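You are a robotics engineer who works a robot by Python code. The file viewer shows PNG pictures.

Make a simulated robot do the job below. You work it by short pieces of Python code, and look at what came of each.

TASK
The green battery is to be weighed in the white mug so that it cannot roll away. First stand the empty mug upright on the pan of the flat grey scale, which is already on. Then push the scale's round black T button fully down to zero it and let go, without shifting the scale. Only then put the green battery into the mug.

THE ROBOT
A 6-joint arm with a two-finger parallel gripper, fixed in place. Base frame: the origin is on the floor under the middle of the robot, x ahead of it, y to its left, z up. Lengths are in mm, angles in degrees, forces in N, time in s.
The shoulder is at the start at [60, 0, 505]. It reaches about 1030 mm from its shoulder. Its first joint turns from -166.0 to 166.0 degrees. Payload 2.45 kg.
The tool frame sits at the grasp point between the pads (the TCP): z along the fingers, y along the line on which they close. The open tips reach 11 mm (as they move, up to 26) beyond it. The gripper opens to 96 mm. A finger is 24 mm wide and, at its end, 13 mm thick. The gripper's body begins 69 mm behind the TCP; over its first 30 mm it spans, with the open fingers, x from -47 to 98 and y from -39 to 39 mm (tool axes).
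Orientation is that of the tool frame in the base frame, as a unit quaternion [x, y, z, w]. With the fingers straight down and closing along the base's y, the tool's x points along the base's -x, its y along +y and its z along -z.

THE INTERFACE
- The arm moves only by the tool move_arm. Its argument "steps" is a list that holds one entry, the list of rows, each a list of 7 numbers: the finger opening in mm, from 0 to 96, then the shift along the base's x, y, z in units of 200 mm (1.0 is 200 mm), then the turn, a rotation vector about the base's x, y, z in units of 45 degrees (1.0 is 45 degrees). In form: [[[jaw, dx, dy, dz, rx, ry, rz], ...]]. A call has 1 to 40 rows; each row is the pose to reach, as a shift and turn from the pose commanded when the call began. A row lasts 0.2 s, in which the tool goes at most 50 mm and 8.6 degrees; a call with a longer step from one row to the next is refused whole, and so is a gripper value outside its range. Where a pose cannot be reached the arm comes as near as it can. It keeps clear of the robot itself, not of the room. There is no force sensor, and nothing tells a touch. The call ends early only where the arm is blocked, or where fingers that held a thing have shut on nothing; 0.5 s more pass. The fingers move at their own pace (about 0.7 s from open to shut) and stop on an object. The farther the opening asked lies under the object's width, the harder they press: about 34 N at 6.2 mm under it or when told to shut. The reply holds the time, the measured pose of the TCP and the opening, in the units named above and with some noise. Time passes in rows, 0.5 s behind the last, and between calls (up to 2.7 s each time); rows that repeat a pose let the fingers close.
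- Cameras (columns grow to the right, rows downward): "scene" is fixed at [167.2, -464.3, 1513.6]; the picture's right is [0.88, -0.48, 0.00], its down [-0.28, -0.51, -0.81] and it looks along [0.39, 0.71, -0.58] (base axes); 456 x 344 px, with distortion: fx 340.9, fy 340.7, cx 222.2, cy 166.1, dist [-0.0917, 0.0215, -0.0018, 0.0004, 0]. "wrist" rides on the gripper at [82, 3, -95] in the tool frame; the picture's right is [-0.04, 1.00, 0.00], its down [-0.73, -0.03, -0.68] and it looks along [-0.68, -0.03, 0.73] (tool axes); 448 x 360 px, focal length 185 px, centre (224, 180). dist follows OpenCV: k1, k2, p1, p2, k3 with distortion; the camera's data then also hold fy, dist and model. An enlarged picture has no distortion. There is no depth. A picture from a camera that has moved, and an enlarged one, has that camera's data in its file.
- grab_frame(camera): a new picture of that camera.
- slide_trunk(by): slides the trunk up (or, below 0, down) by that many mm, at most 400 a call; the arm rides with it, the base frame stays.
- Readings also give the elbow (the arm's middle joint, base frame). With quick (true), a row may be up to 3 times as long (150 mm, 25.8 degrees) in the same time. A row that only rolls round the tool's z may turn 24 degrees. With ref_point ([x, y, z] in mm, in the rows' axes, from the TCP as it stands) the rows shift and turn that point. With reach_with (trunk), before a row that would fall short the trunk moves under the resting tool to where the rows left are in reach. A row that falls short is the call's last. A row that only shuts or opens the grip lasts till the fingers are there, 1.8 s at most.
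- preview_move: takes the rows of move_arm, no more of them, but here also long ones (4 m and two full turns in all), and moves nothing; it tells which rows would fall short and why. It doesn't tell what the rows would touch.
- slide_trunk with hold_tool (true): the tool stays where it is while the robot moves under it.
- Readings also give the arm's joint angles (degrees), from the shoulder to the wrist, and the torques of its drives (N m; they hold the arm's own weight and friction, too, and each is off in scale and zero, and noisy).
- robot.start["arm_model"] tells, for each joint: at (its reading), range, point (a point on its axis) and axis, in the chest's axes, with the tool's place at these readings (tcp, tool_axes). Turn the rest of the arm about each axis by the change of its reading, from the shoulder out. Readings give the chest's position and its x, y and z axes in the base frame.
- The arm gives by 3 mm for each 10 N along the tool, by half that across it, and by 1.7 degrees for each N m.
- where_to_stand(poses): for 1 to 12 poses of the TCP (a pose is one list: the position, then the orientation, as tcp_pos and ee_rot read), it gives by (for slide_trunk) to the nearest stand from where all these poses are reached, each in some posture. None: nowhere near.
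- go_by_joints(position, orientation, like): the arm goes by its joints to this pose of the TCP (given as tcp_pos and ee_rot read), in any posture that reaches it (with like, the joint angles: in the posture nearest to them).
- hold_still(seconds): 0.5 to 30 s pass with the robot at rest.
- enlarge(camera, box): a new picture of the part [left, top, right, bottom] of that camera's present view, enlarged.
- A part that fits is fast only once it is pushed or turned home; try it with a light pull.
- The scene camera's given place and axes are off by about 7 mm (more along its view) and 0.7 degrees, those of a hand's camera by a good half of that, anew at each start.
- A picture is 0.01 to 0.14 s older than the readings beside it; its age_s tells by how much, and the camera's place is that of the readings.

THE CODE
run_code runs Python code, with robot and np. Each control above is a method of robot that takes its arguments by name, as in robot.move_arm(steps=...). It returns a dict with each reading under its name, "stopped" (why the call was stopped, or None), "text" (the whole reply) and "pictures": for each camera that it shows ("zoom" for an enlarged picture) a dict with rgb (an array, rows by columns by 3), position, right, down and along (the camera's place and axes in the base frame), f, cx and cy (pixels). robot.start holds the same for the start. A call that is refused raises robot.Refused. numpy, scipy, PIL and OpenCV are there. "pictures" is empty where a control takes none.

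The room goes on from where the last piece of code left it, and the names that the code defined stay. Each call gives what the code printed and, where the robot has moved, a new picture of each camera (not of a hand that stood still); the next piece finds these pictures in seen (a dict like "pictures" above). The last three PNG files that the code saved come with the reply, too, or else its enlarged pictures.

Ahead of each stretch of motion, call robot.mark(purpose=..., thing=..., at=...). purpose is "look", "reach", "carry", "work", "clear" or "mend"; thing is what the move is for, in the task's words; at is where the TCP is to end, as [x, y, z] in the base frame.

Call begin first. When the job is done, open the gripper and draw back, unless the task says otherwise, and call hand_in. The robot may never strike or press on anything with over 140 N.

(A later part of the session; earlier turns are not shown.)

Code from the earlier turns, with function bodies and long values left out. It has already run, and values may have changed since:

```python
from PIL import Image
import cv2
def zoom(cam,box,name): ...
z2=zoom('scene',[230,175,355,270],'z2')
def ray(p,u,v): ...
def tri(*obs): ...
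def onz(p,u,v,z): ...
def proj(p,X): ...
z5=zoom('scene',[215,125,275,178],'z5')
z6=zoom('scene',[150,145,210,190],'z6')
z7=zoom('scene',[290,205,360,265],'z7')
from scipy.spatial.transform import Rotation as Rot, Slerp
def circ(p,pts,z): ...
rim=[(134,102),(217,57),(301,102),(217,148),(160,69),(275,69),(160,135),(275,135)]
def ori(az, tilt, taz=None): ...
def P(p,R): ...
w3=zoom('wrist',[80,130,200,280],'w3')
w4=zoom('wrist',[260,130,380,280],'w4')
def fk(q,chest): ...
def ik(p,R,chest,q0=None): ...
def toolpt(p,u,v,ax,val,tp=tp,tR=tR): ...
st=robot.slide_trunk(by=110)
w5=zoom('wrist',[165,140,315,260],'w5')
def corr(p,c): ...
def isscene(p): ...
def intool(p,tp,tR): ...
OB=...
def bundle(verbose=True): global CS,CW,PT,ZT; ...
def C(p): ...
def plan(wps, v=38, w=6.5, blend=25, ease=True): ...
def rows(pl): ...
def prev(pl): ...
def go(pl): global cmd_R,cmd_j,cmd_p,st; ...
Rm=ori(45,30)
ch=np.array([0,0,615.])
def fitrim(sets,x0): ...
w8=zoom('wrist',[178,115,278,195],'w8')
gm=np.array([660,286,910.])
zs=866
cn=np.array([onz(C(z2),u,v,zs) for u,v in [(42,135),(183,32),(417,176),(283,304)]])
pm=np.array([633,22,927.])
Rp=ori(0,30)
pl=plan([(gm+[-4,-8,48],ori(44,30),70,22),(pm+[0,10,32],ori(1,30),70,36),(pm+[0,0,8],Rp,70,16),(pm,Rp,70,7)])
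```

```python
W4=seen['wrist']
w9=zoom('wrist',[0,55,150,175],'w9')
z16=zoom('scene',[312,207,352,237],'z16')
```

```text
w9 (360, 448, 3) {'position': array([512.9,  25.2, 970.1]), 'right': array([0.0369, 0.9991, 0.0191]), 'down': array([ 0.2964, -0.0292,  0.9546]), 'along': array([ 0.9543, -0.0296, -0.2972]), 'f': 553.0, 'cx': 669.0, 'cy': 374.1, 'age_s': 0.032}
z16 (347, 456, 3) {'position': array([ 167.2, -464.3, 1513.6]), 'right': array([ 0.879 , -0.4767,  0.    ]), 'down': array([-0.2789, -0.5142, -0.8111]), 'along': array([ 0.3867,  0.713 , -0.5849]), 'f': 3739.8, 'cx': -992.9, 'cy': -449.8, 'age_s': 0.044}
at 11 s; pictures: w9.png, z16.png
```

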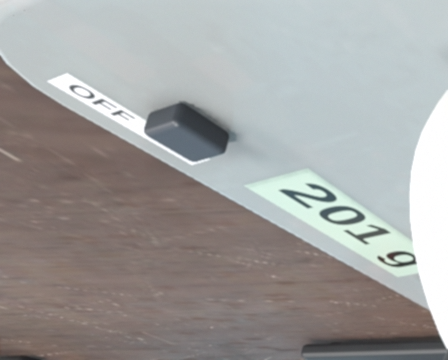

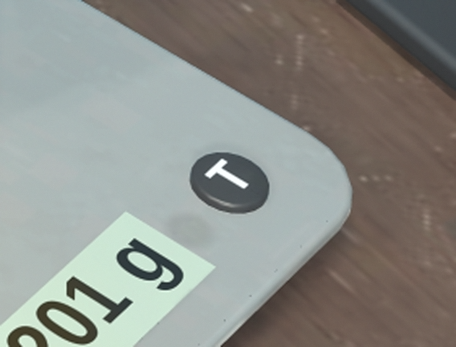

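```python
OB['D1']=[(z7,137,187),(w9,308,169)]
OB['D2']=[(z7,185,216),(w9,245,185),(w5,151,325)]
OB['D3']=[(z7,259,145),(z16,216,267),(w9,397,277)]
OB['L1']=[(z7,125,266),(w9,67,73)]
OB['L2']=[(z7,139,276),(w9,47,82)]
bundle()
Tb=onz(C(z16),230,179,PT['D3'][2]+2.5);print(Tb)
Rt=ori(3,22)
edge=np.array([11.5,0,26])
preT=Tb-Rt.apply(edge)+[0,0,20];print(preT)
up=pm-Rp.apply([0,0,80])
plA=[(pm,Rp,88),(pm,Rp,96),(pm,Rp,96)]+plan([(up,Rp,96,25),(np.array([612,-75,996]),ori(3,28),50,30),(preT+[-22,0,35],ori(3,25),0,30),(preT,Rt,0,18)])
prev(plA)
q=st['joint angles']
for p,R,j in plA:
    q,e=ik(p,R,ch,q);print(p.round(),round(j),q,e)
```

```text
cs [ 1.97  3.76 -6.7  -0.74  0.47 -0.12] cw [-1.21  0.22 -4.52 -0.35 -0.2  -0.14] zt 850.7 +- 1.7 [ 11.6   9.7 -33.8] rms 0.6 1.6
{'A': array([467.7, -11.1, 850.7]), 'B': array([532.1,  -8.9, 850.7]), 'C': array([ 536.6, -149.1,  850.7]), 'D': array([ 472. , -151. ,  850.6]), 'E': array([ 581.3, -134. ,  850.7]), 'S': array([860.1, 323. , 850.9]), 'H1': array([374. , -76.3, 804.1]), 'H2': array([374.7,  16.9, 803.4]), 'SW': array([616.7, -95.9, 874.9]), 'spoon': array([619.9, 460.2, 856.3]), 'D1': array([634.5, -79.6, 870.4]), 'D2': array([ 641.5, -102.6,  870.1]), 'D3': array([698.8, -87.6, 871.1]), 'L1': array([ 600.9, -111.2,  870.1]), 'L2': array([ 602.8, -118.1,  870. ])}
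[719.3 -69.9 873.6]
[720.22157817 -69.85170213 922.01475604]
every row is in reach
[633.  22. 927.] 88 [-2.7  6.7  0.  74.9 -1.5 68.4  2.9] 0.0
[633.  22. 927.] 96 [-2.7  6.7  0.  74.9 -1.5 68.4  2.9] 0.0
[633.  22. 927.] 96 [-2.7  6.7  0.  74.9 -1.5 68.4  2.9] 0.0
[630.  22. 932.] 72 [-2.8  6.5  0.  74.4 -1.5 69.2  2.9] 0.0
[621.  22. 949.] 78 [-2.8  5.8  0.  72.7 -1.5 71.5  2.9] 0.0
[608.  22. 970.] 86 [-2.9  5.1  0.  70.3 -1.5 74.7  2.9] 0.0
[598.  18. 989.] 94 [-2.5  4.7  0.  67.7 -1.3 77.6  2.4] 0.0
[598.  -1. 996.] 85 [ 0.3  5.3  0.  65.6  0.5 79.6 -1. ] 0.0
[603. -30. 996.] 71 [ 4.4  6.8  0.  63.6  2.9 80.8 -5.7] 0.0
[610. -58. 996.] 57 [  8.1   8.7   0.   61.    5.   82.4 -10. ] 0.0
[626. -73. 990.] 42 [  9.5  11.8   0.   57.7   5.8  83.5 -11.8] 0.0
[652. -73. 978.] 27 [  9.   16.1   0.   53.4   5.3  84.5 -11.2] 0.0
[679. -71. 966.] 11 [  8.3  20.7   0.   48.2   4.9  85.8 -10.5] 0.0
[699. -70. 952.] 0 [  7.8  24.5   0.   44.2   4.5  87.  -10. ] 0.0
[711. -70. 937.] 0 [ 7.5 26.6  0.  42.9  4.1 87.5 -9.9] 0.0
[718. -70. 926.] 0 [ 7.4 28.   0.  42.3  3.9 87.7 -9.8] 0.0
[720. -70. 922.] 0 [ 7.3 28.4  0.  42.1  3.9 87.8 -9.7] 0.0
at 11 s; pictures: scene, wrist
```

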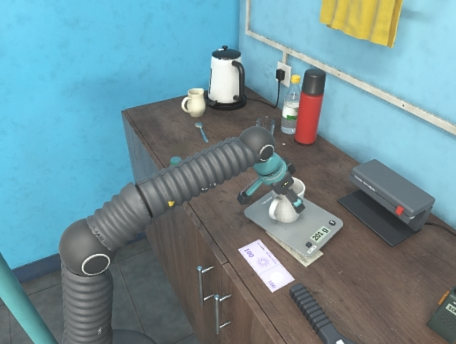

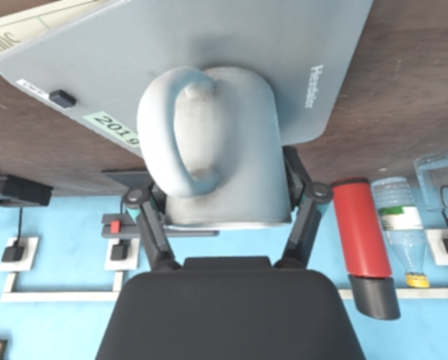

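```python
up=pm-Rp.apply([0,0,80])
cmd_j=96.
robot.mark(purpose='clear',thing='white mug',at=up.tolist())
go([(pm,Rp,96),(pm,Rp,96),(pm,Rp,96)]+plan([(up,Rp,96,28)]))
W5=st['pictures'].get('wrist')
w10=zoom('wrist',[60,10,310,210],'w10');st5=st
robot.mark(purpose='reach',thing='T button',at=preT.tolist())
go(plan([(np.array([615,-72,998]),ori(3,28),55,32),(preT+[-22,0,35],ori(3,25),0,30),(preT,Rt,0,18)]))
st6=st
w11=zoom('wrist',[170,90,270,170],'w11')
z17=zoom('scene',[290,180,370,250],'z17')
```

```text
8 rows t: 13.9
tcp_pos: [593.7, 21.4, 998.7]
ee_rot: [0.001, 0.966, 0.0, 0.258]
grip_width: 95.5
joint angles: [-3.0, 4.5, 0.0, 66.5, -1.6, 79.1, 3.0]
joint torques: [0.48, -14.42, -0.18, -11.37, 0.05, -0.65, 0.01]
elbow: [133.8, 5.8, 1028.5]
joints allow a turn about the tool's z of: [170.0, -170.0]
trunk travel left (down, up): [-150.0, 0.0]
chest position: [-0.6, 0.0, 615.9]
chest axes: [[1.0, 0.0, 0.0], [0.0, 1.0, -0.0001], [0.0, 0.0001, 1.0]]
stopped None err [ 0.7 -0.6  2.4] [ 0.03  0.09 -0.11]
w10 (360, 448, 3) {'position': array([ 473.9,   24.7, 1039.1]), 'right': array([0.0365, 0.9991, 0.02  ]), 'down': array([ 0.297 , -0.03  ,  0.9544]), 'along': array([ 0.9542, -0.0289, -0.2978]), 'f': 331.8, 'cx': 293.9, 'cy': 305.4, 'age_s': 0.034}
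11 rows t: 16.6
tcp_pos: [719.1, -69.0, 922.1]
ee_rot: [-0.027, 0.981, 0.004, 0.19]
grip_width: 0.0
joint angles: [7.2, 28.1, 0.0, 42.6, 3.7, 87.5, -9.8]
joint torques: [0.85, -25.1, -0.34, -10.51, 0.23, -0.6, -0.02]
elbow: [292.4, -28.0, 963.8]
joints allow a turn about the tool's z of: [180.0, -160.0]
trunk travel left (down, up): [-150.0, 0.0]
chest position: [-0.6, 0.0, 615.9]
chest axes: [[1.0, 0.0, -0.0001], [0.0, 1.0, -0.0001], [0.0001, 0.0001, 1.0]]
stopped None err [-1.1  0.9  0.1] [-0.14  0.07  0.13]
w11 (360, 448, 3) {'position': array([606.3, -72.7, 979.4]), 'right': array([-0.0184,  0.9998,  0.0109]), 'down': array([ 0.4273, -0.002 ,  0.9041]), 'along': array([ 0.9039,  0.0213, -0.4272]), 'f': 829.5, 'cx': 241.9, 'cy': 404.0, 'age_s': 0.036}
z17 (347, 456, 3) {'position': array([ 167.2, -464.3, 1513.6]), 'right': array([ 0.879 , -0.4767,  0.    ]), 'down': array([-0.2789, -0.5142, -0.8111]), 'along': array([ 0.3867,  0.713 , -0.5849]), 'f': 1639.4, 'cx': -299.4, 'cy': -67.1, 'age_s': 0.048}
at 17 s; pictures: scene, wrist, w10.png, w11.png, z17.png
```

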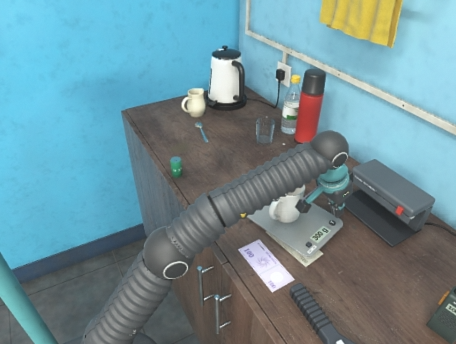

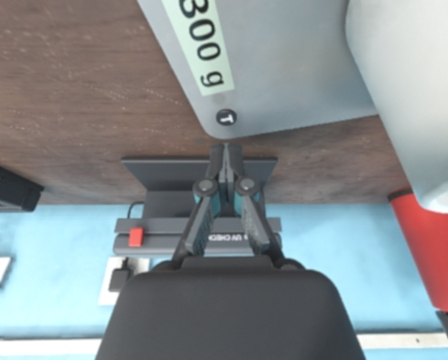

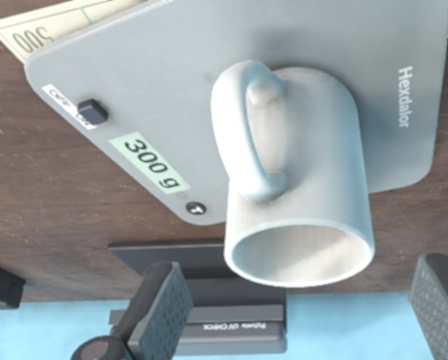

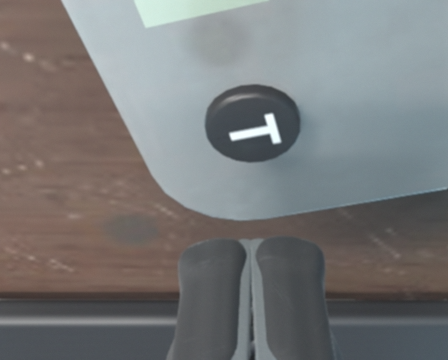

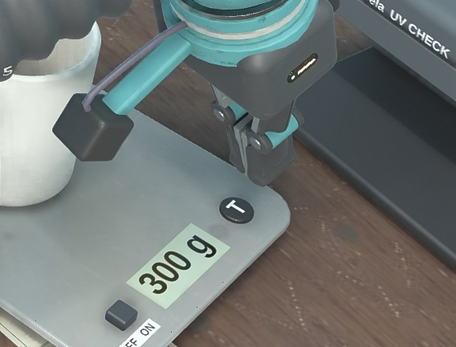

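```python
OB['T']=[(w11,253,128),(z17,236.5,209),(z16,230,179),(w10,196,209)]
OB['D3']+= [(w11,146,28),(z17,230,247),(w10,166,194)]
OB['D1']+= [(w10,138,131),(z17,126,284)]
OB['D2']+= [(w10,108,140),(z17,167,308)]
bundle()
tip,_=tri((C(w11),251,239),(C(z17),243,174));print(tip,_)
R6=Rot.from_quat(st6['ee_rot']);print('tip in tool',R6.inv().apply(tip-st6['tcp_pos']),'model edge',st6['tcp_pos']+R6.apply(edge))
print('T',tri((C(w11),253,128),(C(z17),236.5,209)))
print(proj(C(w11),st6['tcp_pos']+R6.apply(edge)),proj(C(z17),st6['tcp_pos']+R6.apply(edge)))
z18=zoom('scene',[315,195,355,231],'z18')
```

```text
cs [ 2.57  3.34 -4.72 -0.76  0.39 -0.04] cw [-1.31  1.27 -6.11 -0.16 -0.17 -0.06] zt 852.2 +- 1.4 [ 11.7   9.2 -35.1] rms 0.62 1.8
{'A': array([466.6, -11.2, 852.2]), 'B': array([530.7,  -9. , 852.2]), 'C': array([ 535. , -148.9,  852.1]), 'D': array([ 470.7, -150.7,  852.2]), 'E': array([ 579.5, -133.8,  852.1]), 'S': array([856.7, 320.8, 852.3]), 'H1': array([373. , -76.2, 806. ]), 'H2': array([373.9,  16.9, 805.1]), 'SW': array([614.8, -95.8, 876.2]), 'spoon': array([618.5, 459.3, 857. ]), 'D1': array([633.1, -79.5, 871.1]), 'D2': array([ 639.9, -102.4,  871.2]), 'D3': array([696.8, -87.3, 871.9]), 'L1': array([ 599.2, -110.9,  871.2]), 'L2': array([ 601.1, -117.7,  871.2]), 'T': array([717.9, -69.2, 873.4])}
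[714.3 -69.8 900.7] [np.float64(0.7), np.float64(0.7)]
tip in tool [12.4758138  -0.48537018 18.04878073] model edge [718.14210143 -69.12100908 893.68666181]
T (array([717.7, -69.2, 873. ]), [np.float64(0.3), np.float64(0.3)])
[255.4993786  222.95016077] [244.48400217 181.44580138]
z18 (347, 456, 3) {'position': array([ 167.2, -464.3, 1513.6]), 'right': array([ 0.879 , -0.4767,  0.    ]), 'down': array([-0.2789, -0.5142, -0.8111]), 'along': array([ 0.3867,  0.713 , -0.5849]), 'f': 3199.9, 'cx': -845.1, 'cy': -274.4, 'age_s': 0.048}
at 17 s; pictures: z18.png
```

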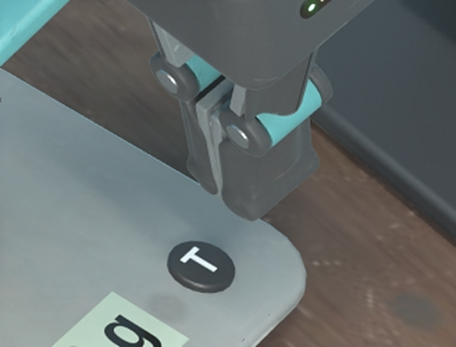

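```python
w12=zoom('wrist',[176,130,276,210],'w12')
W6=seen['wrist']
t6=np.array(st6['tcp_pos'])
for nm,cc in (('raw',lambda p:p),('cal',C)):
    print(nm,'open kn',toolpt(cc(w3),158,183,0,13),toolpt(cc(w4),285,167,0,13),'tips',toolpt(cc(w3),268,62,0,11.5),toolpt(cc(w4),165,51,0,11.5))
    print(nm,'shut kn',toolpt(cc(W6),205.5,186,0,13,t6,R6),toolpt(cc(W6),247,185,0,13,t6,R6),'tip',toolpt(cc(w11),251,239,0,11.5,t6,R6))
for u,v in [(219,196),(250,220),(318,165)]:
    print(toolpt(C(z18),u,v,1,0 if u==219 else -12,t6,R6))
print('kn',[R6.inv().apply(tri((C(z18),*a),(C(W6),*b))[0]-t6).round(1) for a,b in [((237,135),(205.5,186)),((167,78),(247,185))]])
```

```text
w12 (360, 448, 3) {'position': array([606.3, -72.7, 979.4]), 'right': array([-0.0184,  0.9998,  0.0109]), 'down': array([ 0.4273, -0.002 ,  0.9041]), 'along': array([ 0.9039,  0.0213, -0.4272]), 'f': 829.5, 'cx': 215.0, 'cy': 224.8, 'age_s': 0.036}
raw open kn [ 13.  -56.8 -35.5] [ 13.   60.2 -35.6] tips [ 11.5 -45.5  10.2] [11.5 48.9  9.7]
raw shut kn [ 13.  -10.5 -23.7] [ 13.   11.9 -23.8] tip [11.5  0.9 21.6]
cal open kn [ 13.  -61.  -38.6] [ 13.   61.2 -38.4] tips [ 11.5 -49.2   8.9] [11.5 49.1  8.5]
cal shut kn [ 13.  -12.6 -26.2] [ 13.   10.9 -26.2] tip [11.5 -0.8 20.9]
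[10.   0.  20.1]
[ 10.8 -12.   17.4]
[-14.1 -12.   18.6]
kn [array([ 11.8, -12.6, -25.4]), array([ 11.5,  11.6, -25.6])]
at 17 s; pictures: w12.png
```

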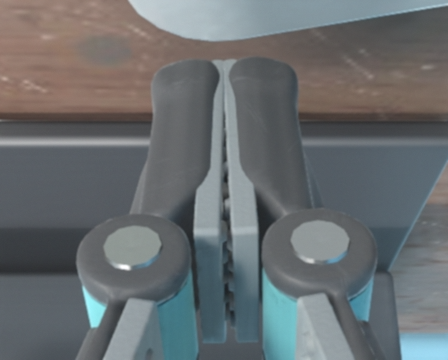

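```python
pT=np.array([720.8,-69.6,892.0])
robot.mark(purpose='work',thing='T button',at=pT.tolist())
go(plan([(pT+[0,0,8],Rt,0,14),(pT,Rt,0,4)]))
st7=st
w13=zoom('wrist',[186,110,266,174],'w13')
z19=zoom('scene',[300,200,355,250],'z19')
```

```text
6 rows t: 18.1
tcp_pos: [719.8, -69.2, 896.2]
ee_rot: [-0.028, 0.981, 0.004, 0.193]
grip_width: 0.0
joint angles: [7.3, 25.8, 0.0, 50.8, 3.8, 81.5, -10.2]
joint torques: [1.47, -18.8, -0.49, -7.71, -0.04, 0.25, -0.05]
elbow: [273.3, -29.3, 970.8]
joints allow a turn about the tool's z of: [180.0, -160.0]
trunk travel left (down, up): [-150.0, 0.0]
chest position: [-0.8, 0.1, 616.0]
chest axes: [[1.0, 0.0001, 0.0004], [-0.0001, 1.0, -0.0001], [-0.0004, 0.0001, 1.0]]
stopped None err [-1.   0.4  4.2] [-0.16 -0.26  0.24]
w13 (360, 448, 3) {'position': array([606.4, -73. , 953.5]), 'right': array([-0.0166,  0.9998,  0.0115]), 'down': array([ 0.4238, -0.0034,  0.9058]), 'along': array([ 0.9056,  0.0199, -0.4237]), 'f': 1036.9, 'cx': 212.8, 'cy': 392.8, 'age_s': 0.037}
z19 (347, 456, 3) {'position': array([ 167.2, -464.3, 1513.6]), 'right': array([ 0.879 , -0.4767,  0.    ]), 'down': array([-0.2789, -0.5142, -0.8111]), 'along': array([ 0.3867,  0.713 , -0.5849]), 'f': 2291.2, 'cx': -490.2, 'cy': -229.9, 'age_s': 0.049}
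at 18 s; pictures: scene, wrist, w13.png, z19.png
```

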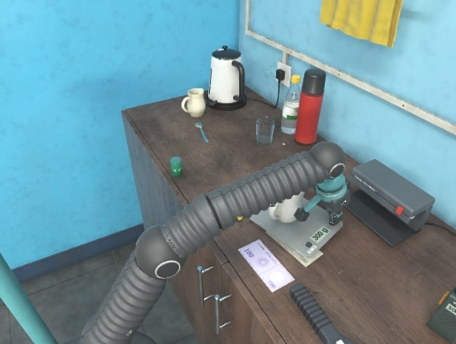

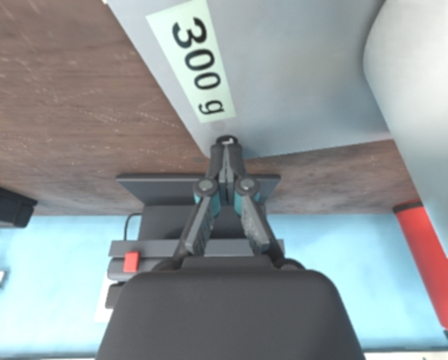

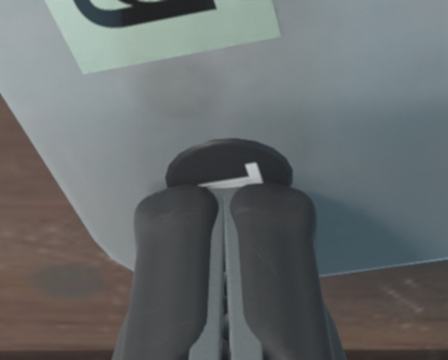

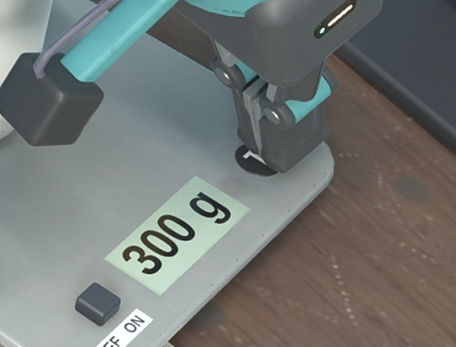

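```python
upT=np.array([690,-72,962.])
robot.mark(purpose='clear',thing='T button',at=upT.tolist())
go(plan([(pT+[0,0,26],Rt,0,16),(upT,ori(3,24),0,30)]))
z20=zoom('scene',[270,185,360,265],'z20')
```

```text
6 rows t: 19.8
tcp_pos: [689.8, -72.0, 963.2]
ee_rot: [-0.028, 0.978, 0.006, 0.207]
grip_width: 0.0
joint angles: [8.1, 24.2, 0.0, 42.8, 4.6, 89.4, -10.3]
joint torques: [0.57, -23.33, -0.08, -10.27, 0.08, -0.59, 0.02]
elbow: [265.8, -30.5, 981.1]
joints allow a turn about the tool's z of: [180.0, -160.0]
trunk travel left (down, up): [-150.0, 0.0]
chest position: [-0.6, 0.0, 615.9]
chest axes: [[1.0, 0.0, -0.0001], [0.0, 1.0, -0.0001], [0.0001, 0.0001, 1.0]]
stopped None err [-0.2  0.   1.2] [0.   0.1  0.28]
z20 (347, 456, 3) {'position': array([ 167.2, -464.3, 1513.6]), 'right': array([ 0.879 , -0.4767,  0.    ]), 'down': array([-0.2789, -0.5142, -0.8111]), 'along': array([ 0.3867,  0.713 , -0.5849]), 'f': 1434.4, 'cx': -169.6, 'cy': -80.1, 'age_s': 0.034}
at 20 s; pictures: scene, wrist, z20.png
```

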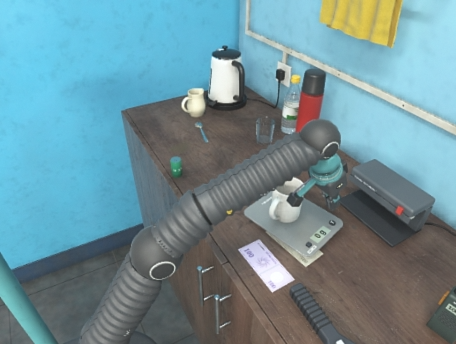

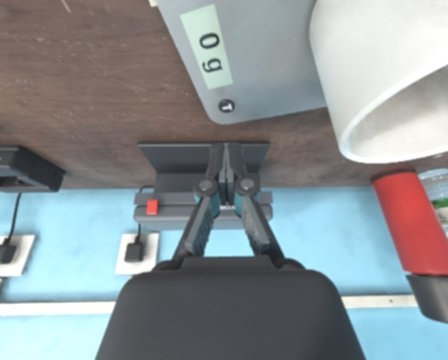

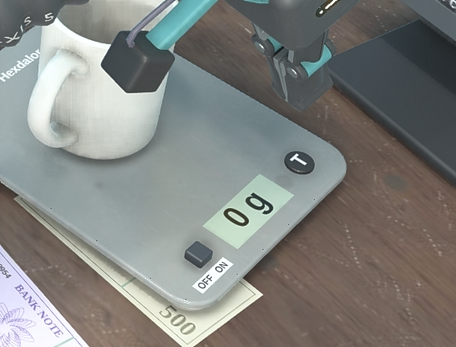

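```python
print('T now',onz(C(z20),300,160.5,873.3),'before',onz(C(z7),266,100,873.3),'D1',onz(C(z20),202,227,871.2),onz(C(z7),137,187,871.2))
btop=[(155,114),(196,91),(236,114),(196,138)]
print('bat',circ(C(z6),btop,ZT+59),circ(C(z6),[(167,228),(180,244),(205,250),(230,244),(244,228)],ZT))
rim10=[(224,254),(374,252),(299,288),(255,281),(345,280)]
in10=[(232,254),(367,252),(299,224),(299,282)]
for z in (961,963,965,967):print(z,circ(C(w10),rim10,z),circ(C(w10),in10,z))
rim8=[(44,183),(402,175),(222,256),(110,238),(335,234)]
in8=[(61,182),(387,176),(222,111),(222,242)]
for z in (942,944,946,948):print(z,circ(C(w8),rim8,z),circ(C(w8),in8,z),circ(C(z5),rim,z))
bxy=circ(C(z6),btop,ZT+59)[0][:2]
Rb=ori(40,8)
tipv=np.array([0,0,22.5])
gb=np.r_[bxy,ZT+59-11]-Rb.apply(tipv);preB=gb-Rb.apply([0,0,45]);print(gb,preB)
plB=plan([(np.array([585,-66,1008]),ori(6,20),10,34),(preB+[12,-35,14],ori(37,9),56,40),(preB,Rb,56,24)])
prev(plB)
```

```text
T now [718.8 -68.8 873.3] before [718.4 -68.5 873.3] D1 [632.2 -80.  871.2] [632.6 -79.4 871.2]
bat (array([451. , 336.1,  16.3]), np.float64(0.1)) (array([452. , 338.5,  16.1]), np.float64(0.5))
961 (array([645.7,  21.5,  42.7]), np.float64(1.6)) (array([640.7,  21.4,  37.3]), np.float64(0.4))
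963 (array([641.3,  21.6,  41.6]), np.float64(1.5)) (array([636.4,  21.4,  36.4]), np.float64(0.4))
965 (array([637. ,  21.6,  40.5]), np.float64(1.5)) (array([632.2,  21.5,  35.5]), np.float64(0.4))
967 (array([632.5,  21.7,  39.5]), np.float64(1.4)) (array([627.9,  21.6,  34.5]), np.float64(0.4))
942 (array([667.4, 293.7,  42.2]), np.float64(1.4)) (array([664.4, 290.9,  37.1]), np.float64(1.2)) (array([663.9, 290.8,  40.6]), np.float64(1.4))
944 (array([664.3, 290.5,  41.2]), np.float64(1.3)) (array([661.3, 287.9,  36.2]), np.float64(1.1)) (array([662.1, 288.1,  40.4]), np.float64(1.4))
946 (array([661.1, 287.4,  40.2]), np.float64(1.3)) (array([658.2, 284.8,  35.3]), np.float64(1.1)) (array([660.4, 285.5,  40.3]), np.float64(1.3))
948 (array([657.9, 284.2,  39.2]), np.float64(1.3)) (array([655. , 281.7,  34.4]), np.float64(1.1)) (array([658.7, 282.8,  40.1]), np.float64(1.3))
[448.60121244 334.08717824 922.47081875] [443.80363731 330.06153472 967.03288184]
every row is in reach
at 20 s; pictures: scene, wrist
```

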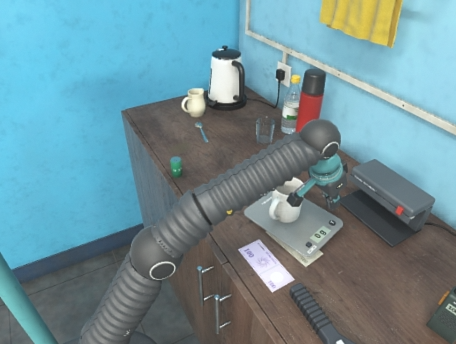

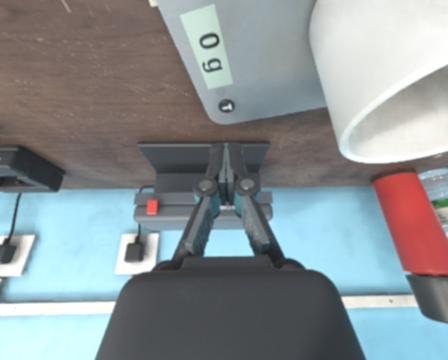

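```python
W7=seen['wrist']
robot.mark(purpose='reach',thing='green battery',at=gb.tolist())
st8=go(plB)
w14=zoom('wrist',[164,80,284,176],'w14')
z21=zoom('scene',[258,172,322,230],'z21')
z22=zoom('scene',[145,115,215,185],'z22')
```

```text
17 rows t: 23.5
tcp_pos: [444.1, 331.1, 965.2]
ee_rot: [-0.341, 0.938, 0.02, 0.065]
grip_width: 55.0
joint angles: [-41.0, 12.9, 0.0, 56.3, -0.4, 102.9, 0.9]
joint torques: [0.58, -17.8, -0.01, -10.82, 0.02, -0.05, 0.04]
elbow: [159.9, 84.5, 1013.3]
joints allow a turn about the tool's z of: [170.0, -170.0]
trunk travel left (down, up): [-150.0, 0.0]
chest position: [-0.5, 0.2, 615.9]
chest axes: [[1.0, 0.0, -0.0001], [0.0, 1.0, -0.0003], [0.0001, 0.0003, 1.0]]
stopped None err [ 0.3  1.  -1.8] [-0.44 -0.09 -0.07]
w14 (360, 448, 3) {'position': array([ 368.4,  272.8, 1048.3]), 'right': array([-0.6122,  0.7908,  0.0008]), 'down': array([0.5018, 0.3877, 0.7732]), 'along': array([ 0.6111,  0.4738, -0.6341]), 'f': 691.3, 'cx': 224.0, 'cy': 374.1, 'age_s': 0.024}
z21 (347, 456, 3) {'position': array([ 167.2, -464.3, 1513.6]), 'right': array([ 0.879 , -0.4767,  0.    ]), 'down': array([-0.2789, -0.5142, -0.8111]), 'along': array([ 0.3867,  0.713 , -0.5849]), 'f': 2010.8, 'cx': -175.3, 'cy': -35.2, 'age_s': 0.037}
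z22 (347, 456, 3) {'position': array([ 167.2, -464.3, 1513.6]), 'right': array([ 0.879 , -0.4767,  0.    ]), 'down': array([-0.2789, -0.5142, -0.8111]), 'along': array([ 0.3867,  0.713 , -0.5849]), 'f': 1678.6, 'cx': 437.0, 'cy': 253.1, 'age_s': 0.037}
at 23 s; pictures: scene, wrist, w14.png, z21.png, z22.png
```

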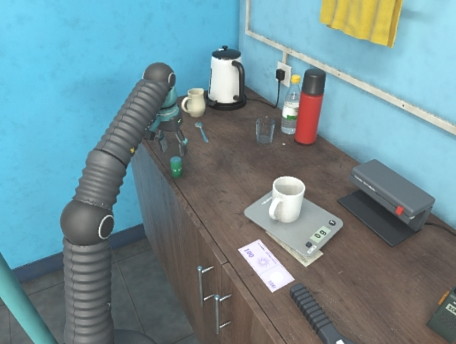

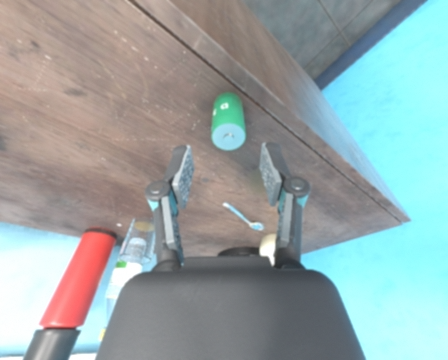

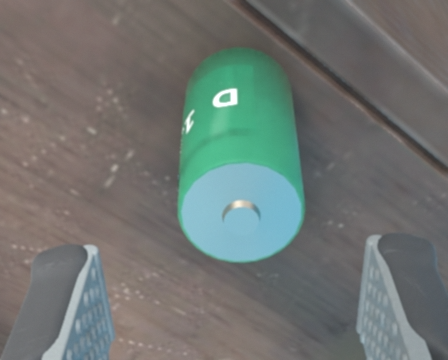

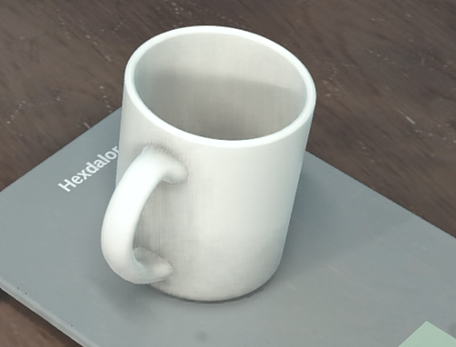

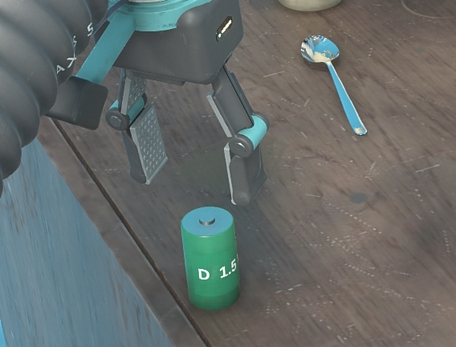

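```python
t8=np.array(st8['tcp_pos']);R8=Rot.from_quat(st8['ee_rot'])
OB['nub']=[(w14,241,221),(z6,195,108),(z22,207,218)]
OB['Dl']=[(w14,226,98),(z6,190,195),(z22,203,274)]
bundle()
print('nub',tri((C(w14),241,221),(C(z22),207,218)))
bw=[(177,212),(305,212),(241,263),(241,160)]
print(fitrim([(z6,btop,1),(w14,bw,1)],[451,336,911,16]))
for a,b in [((97,246),(231,202)),((368,237),(150,184))]:
    X,e=tri((C(w14),*a),(C(z22),*b));print('tip',X,e,R8.inv().apply(X-t8).round(1))
print(toolpt(C(w14),97,246,0,11.5,t8,R8),toolpt(C(w14),368,237,0,11.5,t8,R8))
rim21=[(124,76),(316,92),(215,26),(225,148),(150,38),(285,48),(150,122),(290,132)]
in21=[(133,76),(307,92),(215,32),(225,139)]
print('inner',fitrim([(z21,in21,1),(w10,in10,1)],[633,22,964,36]))
print('outer',fitrim([(z21,rim21,1),(w10,rim10,1)],[633,22,964,40]))
print('bottom',circ(C(z21),[(160,292),(185,299),(210,301),(240,296),(265,283),(278,266)],873))
```

```text
cs [ 2.6   3.41 -4.72 -0.76  0.4  -0.03] cw [-1.3   1.27 -6.1  -0.16 -0.17 -0.05] zt 852.2 +- 1.4 [ 11.7   9.2 -35.1] rms 0.59 1.8
{'A': array([466.6, -11.2, 852.2]), 'B': array([530.7,  -9. , 852.1]), 'C': array([ 535. , -148.9,  852.1]), 'D': array([ 470.7, -150.7,  852.1]), 'E': array([ 579.5, -133.8,  852.1]), 'S': array([856.8, 320.9, 852.3]), 'H1': array([373. , -76.2, 806. ]), 'H2': array([373.9,  16.9, 805.1]), 'SW': array([614.8, -95.8, 876.2]), 'spoon': array([618.5, 458.9, 857.3]), 'D1': array([633.1, -79.5, 871.1]), 'D2': array([ 639.9, -102.4,  871.2]), 'D3': array([696.9, -87.3, 871.9]), 'L1': array([ 599.2, -110.9,  871.2]), 'L2': array([ 601.1, -117.7,  871.1]), 'T': array([718. , -69.2, 873.3]), 'nub': array([453.1, 341.7, 910.1]), 'Dl': array([442.8, 328.8, 878.3])}
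nub (array([453.2, 341.8, 910. ]), [np.float64(0.0), np.float64(0.0)])
(array([453.4, 342.1, 906.8,  16.5]), array([ 0. , -0.2, -0.3,  0.1,  0.2,  0.1,  0.2, -0.2]))
tip [456.3 305.7 943. ] [np.float64(0.1), np.float64(0.1)] [  9.9 -27.2  21.2]
tip [421.7 349.5 940.8] [np.float64(0.1), np.float64(0.1)] [ 8.6 28.7 23.3]
[ 11.5 -26.6  18.9] [11.5 27.8 18.8]
inner (array([631.4,  21.9, 965.4,  35.6]), array([ 1. ,  0.7,  0.1, -0.4,  0.3, -0.4, -0.7, -0.7]))
outer (array([629.7,  20.8, 967.5,  40. ]), array([-0.1,  0.4, -0.9,  1.4, -0.6,  0. ,  1.2, -0.4, -1.4, -0.7,  1.9,
       -1.7,  1.1]))
bottom (array([632.2,  23.9,  39.2]), np.float64(0.1))
at 23 s; pictures: none, as the robot has not moved
```

```python
tipv=np.array([0,0,22.])
gb=np.array([453.3,341.8,896.0])-Rb.apply(tipv);print(gb)
robot.mark(purpose='reach',thing='green battery',at=gb.tolist())
st9=go(plan([(gb,Rb,50,18)])+[(gb,Rb,36),(gb,Rb,24),(gb,Rb,24)])
w15=zoom('wrist',[174,90,284,200],'w15')
z23=zoom('scene',[150,130,205,185],'z23')
```

```text
[450.95451883 339.83190761 917.78589751]
8 rows t: 26.0
tcp_pos: [449.7, 339.8, 916.9]
ee_rot: [-0.341, 0.938, 0.021, 0.065]
grip_width: 32.8
joint angles: [-41.2, 11.3, 0.0, 66.3, -0.4, 94.6, 1.1]
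joint torques: [0.7, -17.88, -0.06, -10.97, -0.06, -0.05, 0.02]
elbow: [148.6, 79.5, 1015.7]
joints allow a turn about the tool's z of: [170.0, -170.0]
trunk travel left (down, up): [-150.0, 0.0]
chest position: [-0.6, 0.1, 615.9]
chest axes: [[1.0, 0.0, 0.0], [0.0, 1.0, -0.0002], [0.0, 0.0002, 1.0]]
stopped None err [-1.3 -0.  -0.9] [-0.33 -0.05 -0.06]
w15 (360, 448, 3) {'position': array([375.4, 281.2, 999.8]), 'right': array([-0.612 ,  0.7908,  0.0013]), 'down': array([0.5026, 0.3877, 0.7728]), 'along': array([ 0.6106,  0.4736, -0.6347]), 'f': 606.0, 'cx': 207.6, 'cy': 294.5, 'age_s': 0.043}
z23 (347, 456, 3) {'position': array([ 167.2, -464.3, 1513.6]), 'right': array([ 0.879 , -0.4767,  0.    ]), 'down': array([-0.2789, -0.5142, -0.8111]), 'along': array([ 0.3867,  0.713 , -0.5849]), 'f': 2140.1, 'cx': 509.8, 'cy': 227.4, 'age_s': 0.055}
at 26 s; pictures: scene, wrist, w15.png, z23.png
```

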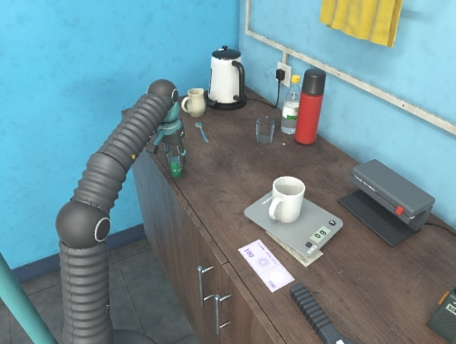

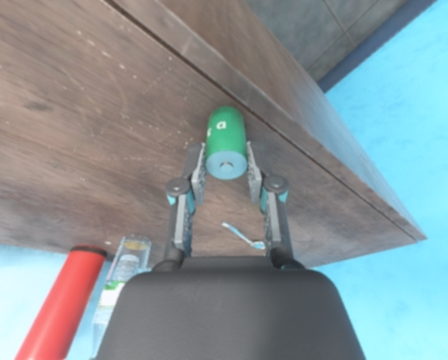

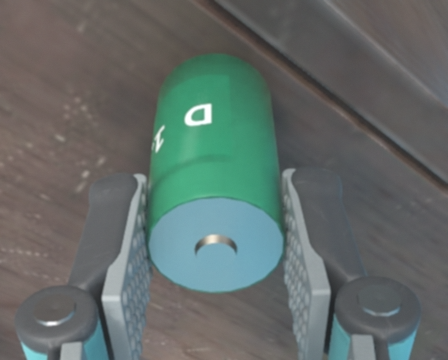

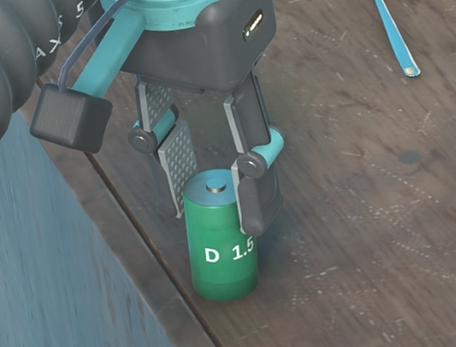

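```python
t9=np.array(st9['tcp_pos']);R9=Rot.from_quat(st9['ee_rot'])
nub,e=tri((C(w15),216,259),(C(z23),216,183));print(nub,e)
bt=Rb.inv().apply(np.array([nub[0],nub[1],907])-t9);bb=Rb.inv().apply(np.array([nub[0],nub[1],849.3])-t9);print(bt,bb)
MC=np.array([632.,22.2]);ZR=965.4
def pts_tool(op,bat=True):
    h=op/2;L=[]
    for s in(-1,1):
        for x in(-12,12):
            for z in np.arange(-18,22.1,2):L.append([x,s*(h+12),z])
        for x in(-13,13):
            for a in np.radians(np.arange(0,181,15)):L.append([x,s*(h+11.5+7.3*np.sin(a)),-24.5+7.3*np.cos(a)])
    if bat:
        ax=(bb-bt)/np.linalg.norm(bb-bt);u=np.cross(ax,[0,1,0]);v=np.cross(ax,u)
        for s in np.linspace(0,1,15):
            for a in np.radians(np.arange(0,360,20)):L.append(bt+s*(bb-bt)+16.5*(u*np.cos(a)+v*np.sin(a)))
    return np.array(L)
def clear(p,R,op,bat=True):
    X=p+R.apply(pts_tool(op,bat));r=np.linalg.norm(X[:,:2]-MC,axis=1)
    dr=np.abs(r-37.8)-2.2;dz=np.maximum(X[:,2]-ZR,0)
    return np.where(dz>0,np.hypot(np.maximum(dr,0),dz),dr).min().round(1)
def at(ref,X,R): return np.array(X,float)-R.apply(ref)
az=2.5
R1=ori(az+5,26);p1=at(bb,[622,80,ZR+17],R1)
R2=ori(az,25);p2=at(bb,[634,22.2,ZR+15],R2)
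R3=ori(az,18);p3=at(bb,[637,22.2,ZR-28],R3)
plC=plan([(gb+[0,-3,45],ori(40,9),24,24),(p1,R1,24,38),(p2,R2,24,24),(p3,R3,24,16)])
prev(plC);q=st['joint angles']
for p,R,j in plC:
    q,e=ik(p,R,ch,q);print(p.round(),(p+R.apply(bb)).round(),q,e,clear(p,R,33))
R4=ori(az,13);p4=at(tipv,[632.5,22.2,ZR-3],R4)
R5=ori(az,8);p5=at(tipv,[634.5,22.2,ZR-38],R5)
for p,R in((p4,R4),(p5,R5)):
    print(p.round(1),(p+R.apply(bb)).round(1),ik(p,R,ch,q),clear(p,R,33),clear(p,R,37))
prev(plC+[(p4,R4,24),(p5,R5,24)])
```

```text
[453.  341.7 910.2] [np.float64(0.3), np.float64(0.3)]
[-2.33494204 -0.66571467 10.32544767] [ 5.69534588 -0.66571467 67.46391524]
every row is in reach
[451. 339. 923.] [454. 341. 856.] [-41.   11.5   0.   65.1  -0.1  95.3   1. ] 0.0 287.8
[451. 338. 940.] [455. 341. 873.] [-40.9  12.2   0.   61.5  -0.1  97.8   0.9] 0.0 286.8
[455. 330. 960.] [459. 333. 892.] [-3.990e+01  1.290e+01  0.000e+00  5.740e+01  0.000e+00  1.007e+02
 -1.000e-01] 0.0 278.2
[468. 307. 972.] [474. 310. 905.] [-37.3  11.9   0.   57.   -0.7 100.2   0.8] 0.0 253.8
[485. 277. 982.] [494. 281. 915.] [-33.6  10.8   0.   57.1  -1.1  99.2   0.7] 0.0 222.2
[502. 247. 991.] [513. 251. 925.] [-29.8  10.1   0.   56.8  -1.3  98.3   0.5] 0.0 191.2
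[ 519.  217. 1001.] [532. 221. 935.] [-26.    9.8   0.   55.9  -1.4  97.5   0.4] 0.0 156.8
[ 536.  187. 1011.] [552. 191. 945.] [-22.1   9.9   0.   54.5  -1.4  96.8   0.3] 0.0 123.7
[ 553.  157. 1020.] [571. 161. 955.] [-18.3  10.4   0.   52.6  -1.2  96.2   0.2] 0.0 93.4
[ 569.  127. 1030.] [590. 131. 965.] [-14.5  11.4   0.   50.   -1.   95.8   0.3] 0.0 60.0
[ 586.   98. 1039.] [609. 101. 975.] [-10.8  12.8   0.   46.9  -0.6  95.6   0.5] 0.0 27.4
[ 598.   71. 1044.] [622.  73. 981.] [-7.7 14.   0.  44.5 -0.4 95.6  0.7] 0.0 12.5
[ 604.   48. 1045.] [628.  50. 981.] [-5.1 15.2  0.  42.5 -0.1 96.8  0.2] 0.0 11.3
[ 609.   30. 1042.] [633.  30. 979.] [-3.1 15.9  0.  41.8 -0.1 97.1  0.2] 0.0 16.5
[ 614.   22. 1032.] [635.  22. 968.] [-2.3 17.3  0.  41.   0.1 98.7 -0.2] 0.0 18.1
[ 618.   22. 1018.] [636.  22. 953.] [-2.2 18.3  0.  41.4  0.1 99.7 -0.2] 0.0 15.5
[ 621.   22. 1007.] [637.  22. 941.] [-2.200e+00  1.920e+01  0.000e+00  4.170e+01  1.000e-01  1.005e+02
 -2.000e-01] 0.0 14.6
[ 622.   22. 1003.] [637.  22. 937.] [-2.200e+00  1.940e+01  0.000e+00  4.180e+01  1.000e-01  1.008e+02
 -2.000e-01] 0.0 13.6
[627.6  22.  983.8] [637.2  21.7 916.8] (array([-2.200e+00,  2.290e+01,  0.000e+00,  3.880e+01,  1.000e-01,
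        1.053e+02, -3.000e-01]), 0.0) 4.4 2.6
[631.4  22.1 949.2] [635.2  21.6 881.6] (array([ -2.2,  23.8,   0. ,  42.9,   0. , 105.3,  -0.3]), 0.0) 0.1 -1.7
every row is in reach
at 26 s; pictures: scene, wrist
```

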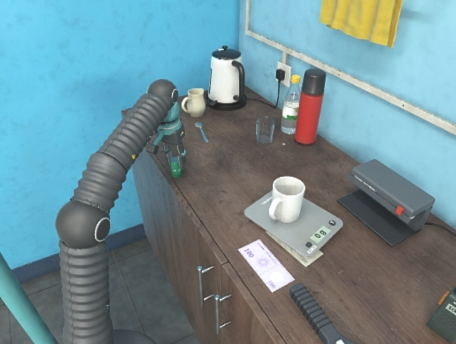

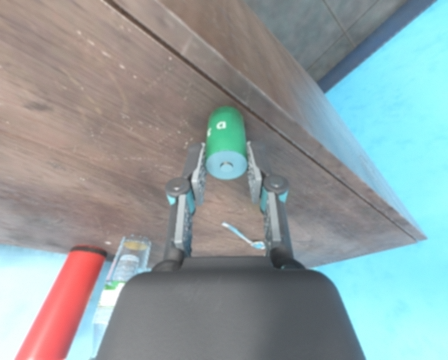

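```python
robot.mark(purpose='carry',thing='green battery',at=[632,22,950])
st10=go(plC)
w16=zoom('wrist',[160,80,295,200],'w16')
z24=zoom('scene',[255,150,325,215],'z24')
```

```text
18 rows t: 30.1
tcp_pos: [622.7, 23.1, 1004.1]
ee_rot: [-0.021, 0.987, 0.003, 0.156]
grip_width: 32.8
joint angles: [-2.3, 19.5, 0.0, 41.7, 0.0, 100.8, -0.1]
joint torques: [0.54, -20.54, 0.02, -10.24, -0.08, -0.59, 0.06]
elbow: [237.7, 6.9, 994.6]
joints allow a turn about the tool's z of: [170.0, -170.0]
trunk travel left (down, up): [-150.0, 0.0]
chest position: [-0.5, 0.1, 615.9]
chest axes: [[1.0, 0.0, -0.0001], [0.0, 1.0, -0.0001], [0.0001, 0.0001, 1.0]]
stopped None err [1.1 0.9 0.8] [-0.04  0.04 -0.07]
w16 (360, 448, 3) {'position': array([ 512.7,   21.7, 1068.7]), 'right': array([-0.0043,  0.9999,  0.012 ]), 'down': array([ 0.4879, -0.0084,  0.8728]), 'along': array([ 0.8729,  0.0096, -0.4879]), 'f': 555.5, 'cx': 213.5, 'cy': 300.0, 'age_s': 0.029}
z24 (347, 456, 3) {'position': array([ 167.2, -464.3, 1513.6]), 'right': array([ 0.879 , -0.4767,  0.    ]), 'down': array([-0.2789, -0.5142, -0.8111]), 'along': array([ 0.3867,  0.713 , -0.5849]), 'f': 1801.3, 'cx': -133.2, 'cy': 85.3, 'age_s': 0.042}
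at 30 s; pictures: scene, wrist, w16.png, z24.png
```

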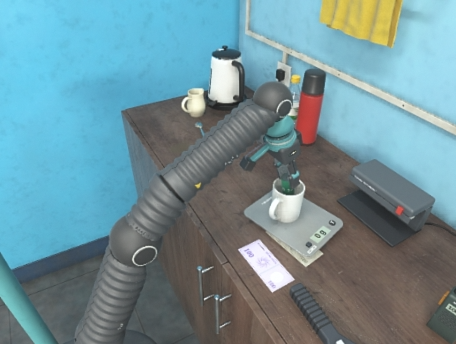

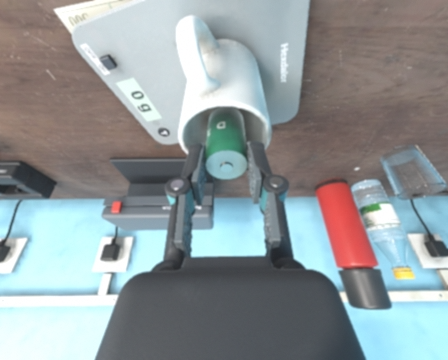

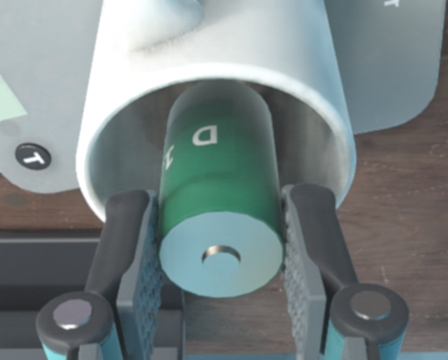

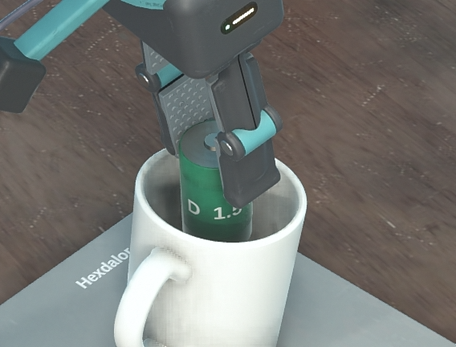

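```python
t10=np.array(st10['tcp_pos']);R10=Rot.from_quat(st10['ee_rot'])
in16=[(87,168),(344,165),(215,78),(130,103),(303,101)]
print(fitrim([(z21,in21,1),(w16,in16,1)],[633,22,964,36]))
print(fitrim([(z21,in21,1),(w16,in16,1),(w10,in10,1)],[633,22,964,36]))
for z in (963,965,967):print(z,circ(C(w16),in16,z))
nub2,e=tri((C(w16),221,263),(C(z24),214,140));print(nub2,e,R10.inv().apply(nub2-t10))
for a,b in [((72,314),(226,147)),((370,305),(143,79))]:
    X,e=tri((C(w16),*a),(C(z24),*b));print('kn',X,e,R10.inv().apply(X-t10).round(1))
print(toolpt(C(w16),105,200,0,10,t10,R10),toolpt(C(w16),335,195,0,10,t10,R10))
w17=zoom('wrist',[175,95,275,155],'w17')
im=np.clip((w17['rgb'].astype(float)-50)*2.2,0,255).astype(np.uint8)
im=cv2.resize(im,None,fx=2,fy=2,interpolation=cv2.INTER_CUBIC)
for z,c in((875,(255,0,0)),(880,(0,255,0)),(885,(0,0,255))):
    for a in np.radians(np.arange(-80,81,10)):
        u,v=proj(C(w17),[632+35*np.cos(a),22+35*np.sin(a),z]);cv2.circle(im,(int(2*u),int(2*v)),1,c,-1)
Image.fromarray(im).save('w17b.png')
```

```text
(array([631.6,  22.3, 965.4,  36. ]), array([ 0.5,  0.4, -0.7, -0.5,  0.3,  0.3,  0. , -0.3, -0. ]))
(array([631.4,  22. , 965.3,  35.8]), array([ 0.8,  0.7, -0.1, -0.5,  0.3,  0.7,  0.1, -0.3,  0.2,  0.4, -0.7,
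       -0.9, -0.7]))
963 (array([634.8,  22.4,  37.2]), np.float64(0.3))
965 (array([632.5,  22.3,  36.5]), np.float64(0.3))
967 (array([630.2,  22.3,  35.8]), np.float64(0.2))
[623.4  23.3 998.6] [np.float64(0.3), np.float64(0.3)] [1.02276949 0.1735844  5.45012028]
kn [ 603.6   -6.3 1022.8] [np.float64(0.2), np.float64(0.2)] [ 13.6 -28.6 -24. ]
kn [ 600.4   50.9 1023.3] [np.float64(0.6), np.float64(0.6)] [ 14.1  28.7 -24.8]
[ 10.  -29.6  22.1] [10.  29.4 20.8]
w17 (360, 448, 3) {'position': array([ 512.7,   21.7, 1068.7]), 'right': array([-0.0043,  0.9999,  0.012 ]), 'down': array([ 0.4879, -0.0084,  0.8728]), 'along': array([ 0.8729,  0.0096, -0.4879]), 'f': 829.5, 'cx': 219.5, 'cy': 426.4, 'age_s': 0.029}
at 30 s; pictures: w17.png, w17b.png
```

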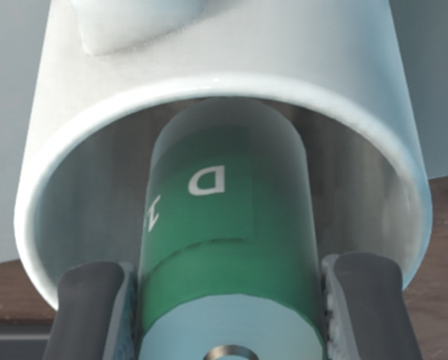

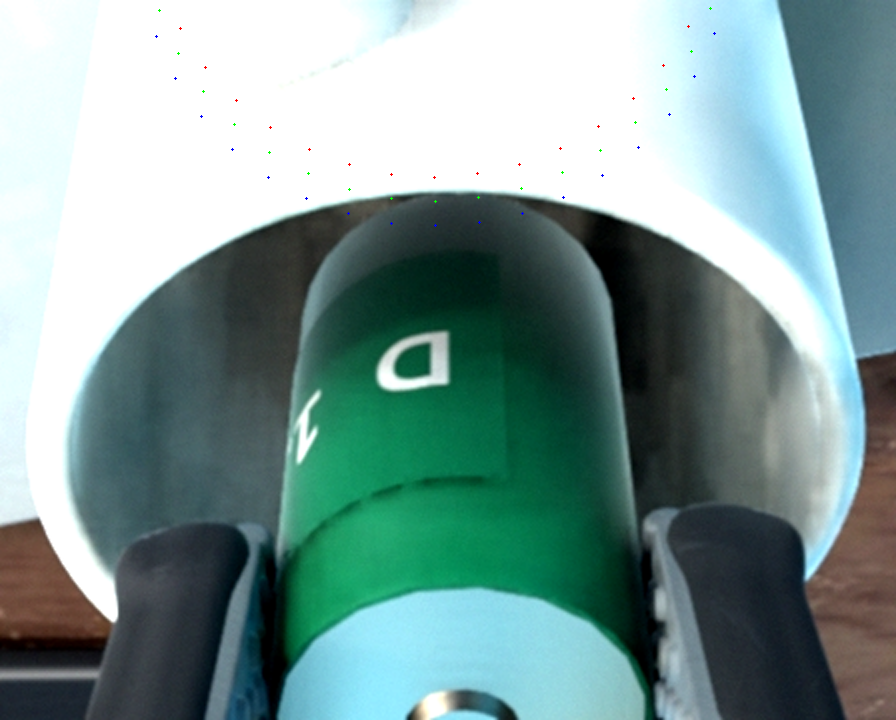

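```python
MC=np.array([631.6,22.2])
R4=ori(az,13);p4=at(tipv,[632.0,22.0,ZR-3],R4)
R5=ori(az,7.5);p5=at(tipv,[634.6,22.0,ZR-38],R5)
plD=plan([(p4,R4,24,12),(p5+[-.5,0,8],ori(az,8.5),24,12),(p5,R5,24,6)])
print([clear(p,R,33) for p,R,j in plD])
robot.mark(purpose='carry',thing='green battery',at=p5.tolist())
st11=go(plD)
w18=zoom('wrist',[150,120,305,240],'w18')
z25=zoom('scene',[262,160,345,250],'z25')
z26=zoom('scene',[267,165,312,205],'z26')
```

```text
[np.float64(11.3), np.float64(5.4), np.float64(4.2), np.float64(3.8), np.float64(3.5), np.float64(3.2), np.float64(1.4), np.float64(0.3)]
8 rows t: 31.9
tcp_pos: [632.4, 21.7, 950.8]
ee_rot: [-0.021, 0.998, 0.003, 0.064]
grip_width: 32.8
joint angles: [-2.1, 24.8, 0.0, 41.2, 0.2, 106.7, -0.3]
joint torques: [1.12, -23.34, -0.17, -11.1, 0.13, -0.08, -0.01]
elbow: [270.1, 9.4, 974.5]
joints allow a turn about the tool's z of: [170.0, -170.0]
trunk travel left (down, up): [-150.0, 0.0]
chest position: [-0.5, 0.0, 615.9]
chest axes: [[1.0, 0.0, -0.0002], [0.0, 1.0, -0.0001], [0.0002, 0.0001, 1.0]]
stopped None err [ 0.7 -0.2  1.6] [ 0.18  0.17 -0.08]
w18 (360, 448, 3) {'position': array([ 538.4,   20. , 1031.9]), 'right': array([-0.0052,  1.    ,  0.0076]), 'down': array([ 0.6421, -0.0025,  0.7667]), 'along': array([ 0.7667,  0.0088, -0.6419]), 'f': 535.2, 'cx': 213.9, 'cy': 180.0, 'age_s': 0.048}
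z25 (347, 456, 3) {'position': array([ 167.2, -464.3, 1513.6]), 'right': array([ 0.879 , -0.4767,  0.    ]), 'down': array([-0.2789, -0.5142, -0.8111]), 'along': array([ 0.3867,  0.713 , -0.5849]), 'f': 1288.6, 'cx': -83.7, 'cy': 23.1, 'age_s': 0.026}
z26 (347, 456, 3) {'position': array([ 167.2, -464.3, 1513.6]), 'right': array([ 0.879 , -0.4767,  0.    ]), 'down': array([-0.2789, -0.5142, -0.8111]), 'along': array([ 0.3867,  0.713 , -0.5849]), 'f': 2932.0, 'cx': -354.2, 'cy': 9.1, 'age_s': 0.026}
at 32 s; pictures: scene, wrist, w18.png, z25.png, z26.png
```

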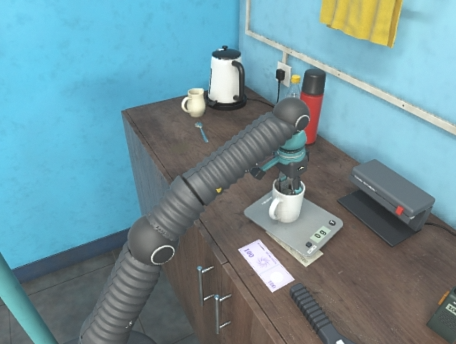

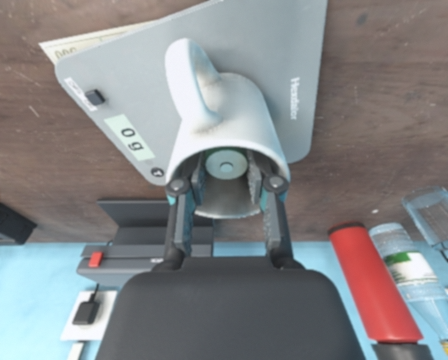

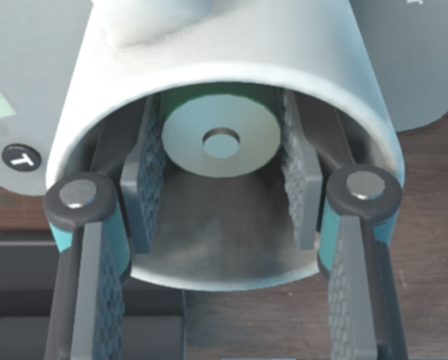

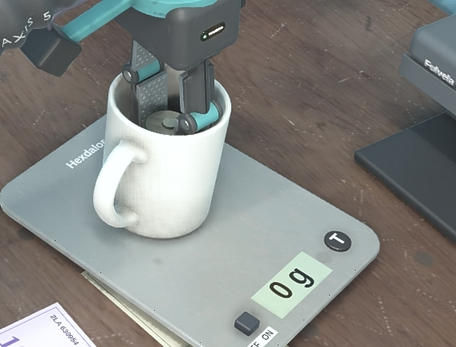

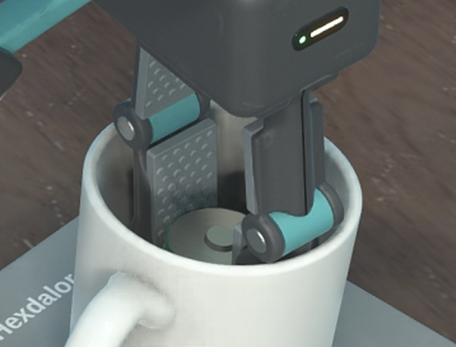

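```python
robot.mark(purpose='clear',thing='green battery',at=[520,20,1050])
st12=go([(p5,R5,37),(p5,R5,37)])
w19=zoom('wrist',[100,90,305,240],'w19')
z27=zoom('scene',[262,160,345,250],'z27')
```

```text
2 rows t: 32.7
tcp_pos: [632.2, 22.4, 948.9]
ee_rot: [-0.022, 0.998, 0.004, 0.064]
grip_width: 36.0
joint angles: [-2.2, 24.6, 0.0, 41.6, 0.2, 106.5, -0.2]
joint torques: [0.59, -23.09, -0.17, -10.32, 0.09, -0.15, 0.06]
elbow: [268.8, 8.4, 978.9]
joints allow a turn about the tool's z of: [170.0, -170.0]
trunk travel left (down, up): [-150.0, 0.0]
chest position: [-0.5, 0.0, 615.9]
chest axes: [[1.0, 0.0, -0.0001], [0.0, 1.0, -0.0001], [0.0001, 0.0001, 1.0]]
stopped None err [ 0.5  0.5 -0.3] [0.29 0.17 0.05]
w19 (360, 448, 3) {'position': array([ 538.4,   21.2, 1032.7]), 'right': array([-0.0042,  1.    ,  0.0082]), 'down': array([ 0.6401, -0.0036,  0.7683]), 'along': array([ 0.7683,  0.0085, -0.6401]), 'f': 404.7, 'cx': 271.0, 'cy': 212.8, 'age_s': 0.048}
z27 (347, 456, 3) {'position': array([ 167.2, -464.3, 1513.6]), 'right': array([ 0.879 , -0.4767,  0.    ]), 'down': array([-0.2789, -0.5142, -0.8111]), 'along': array([ 0.3867,  0.713 , -0.5849]), 'f': 1288.6, 'cx': -83.7, 'cy': 23.1, 'age_s': 0.027}
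at 33 s; pictures: scene, wrist, w19.png, z27.png
```

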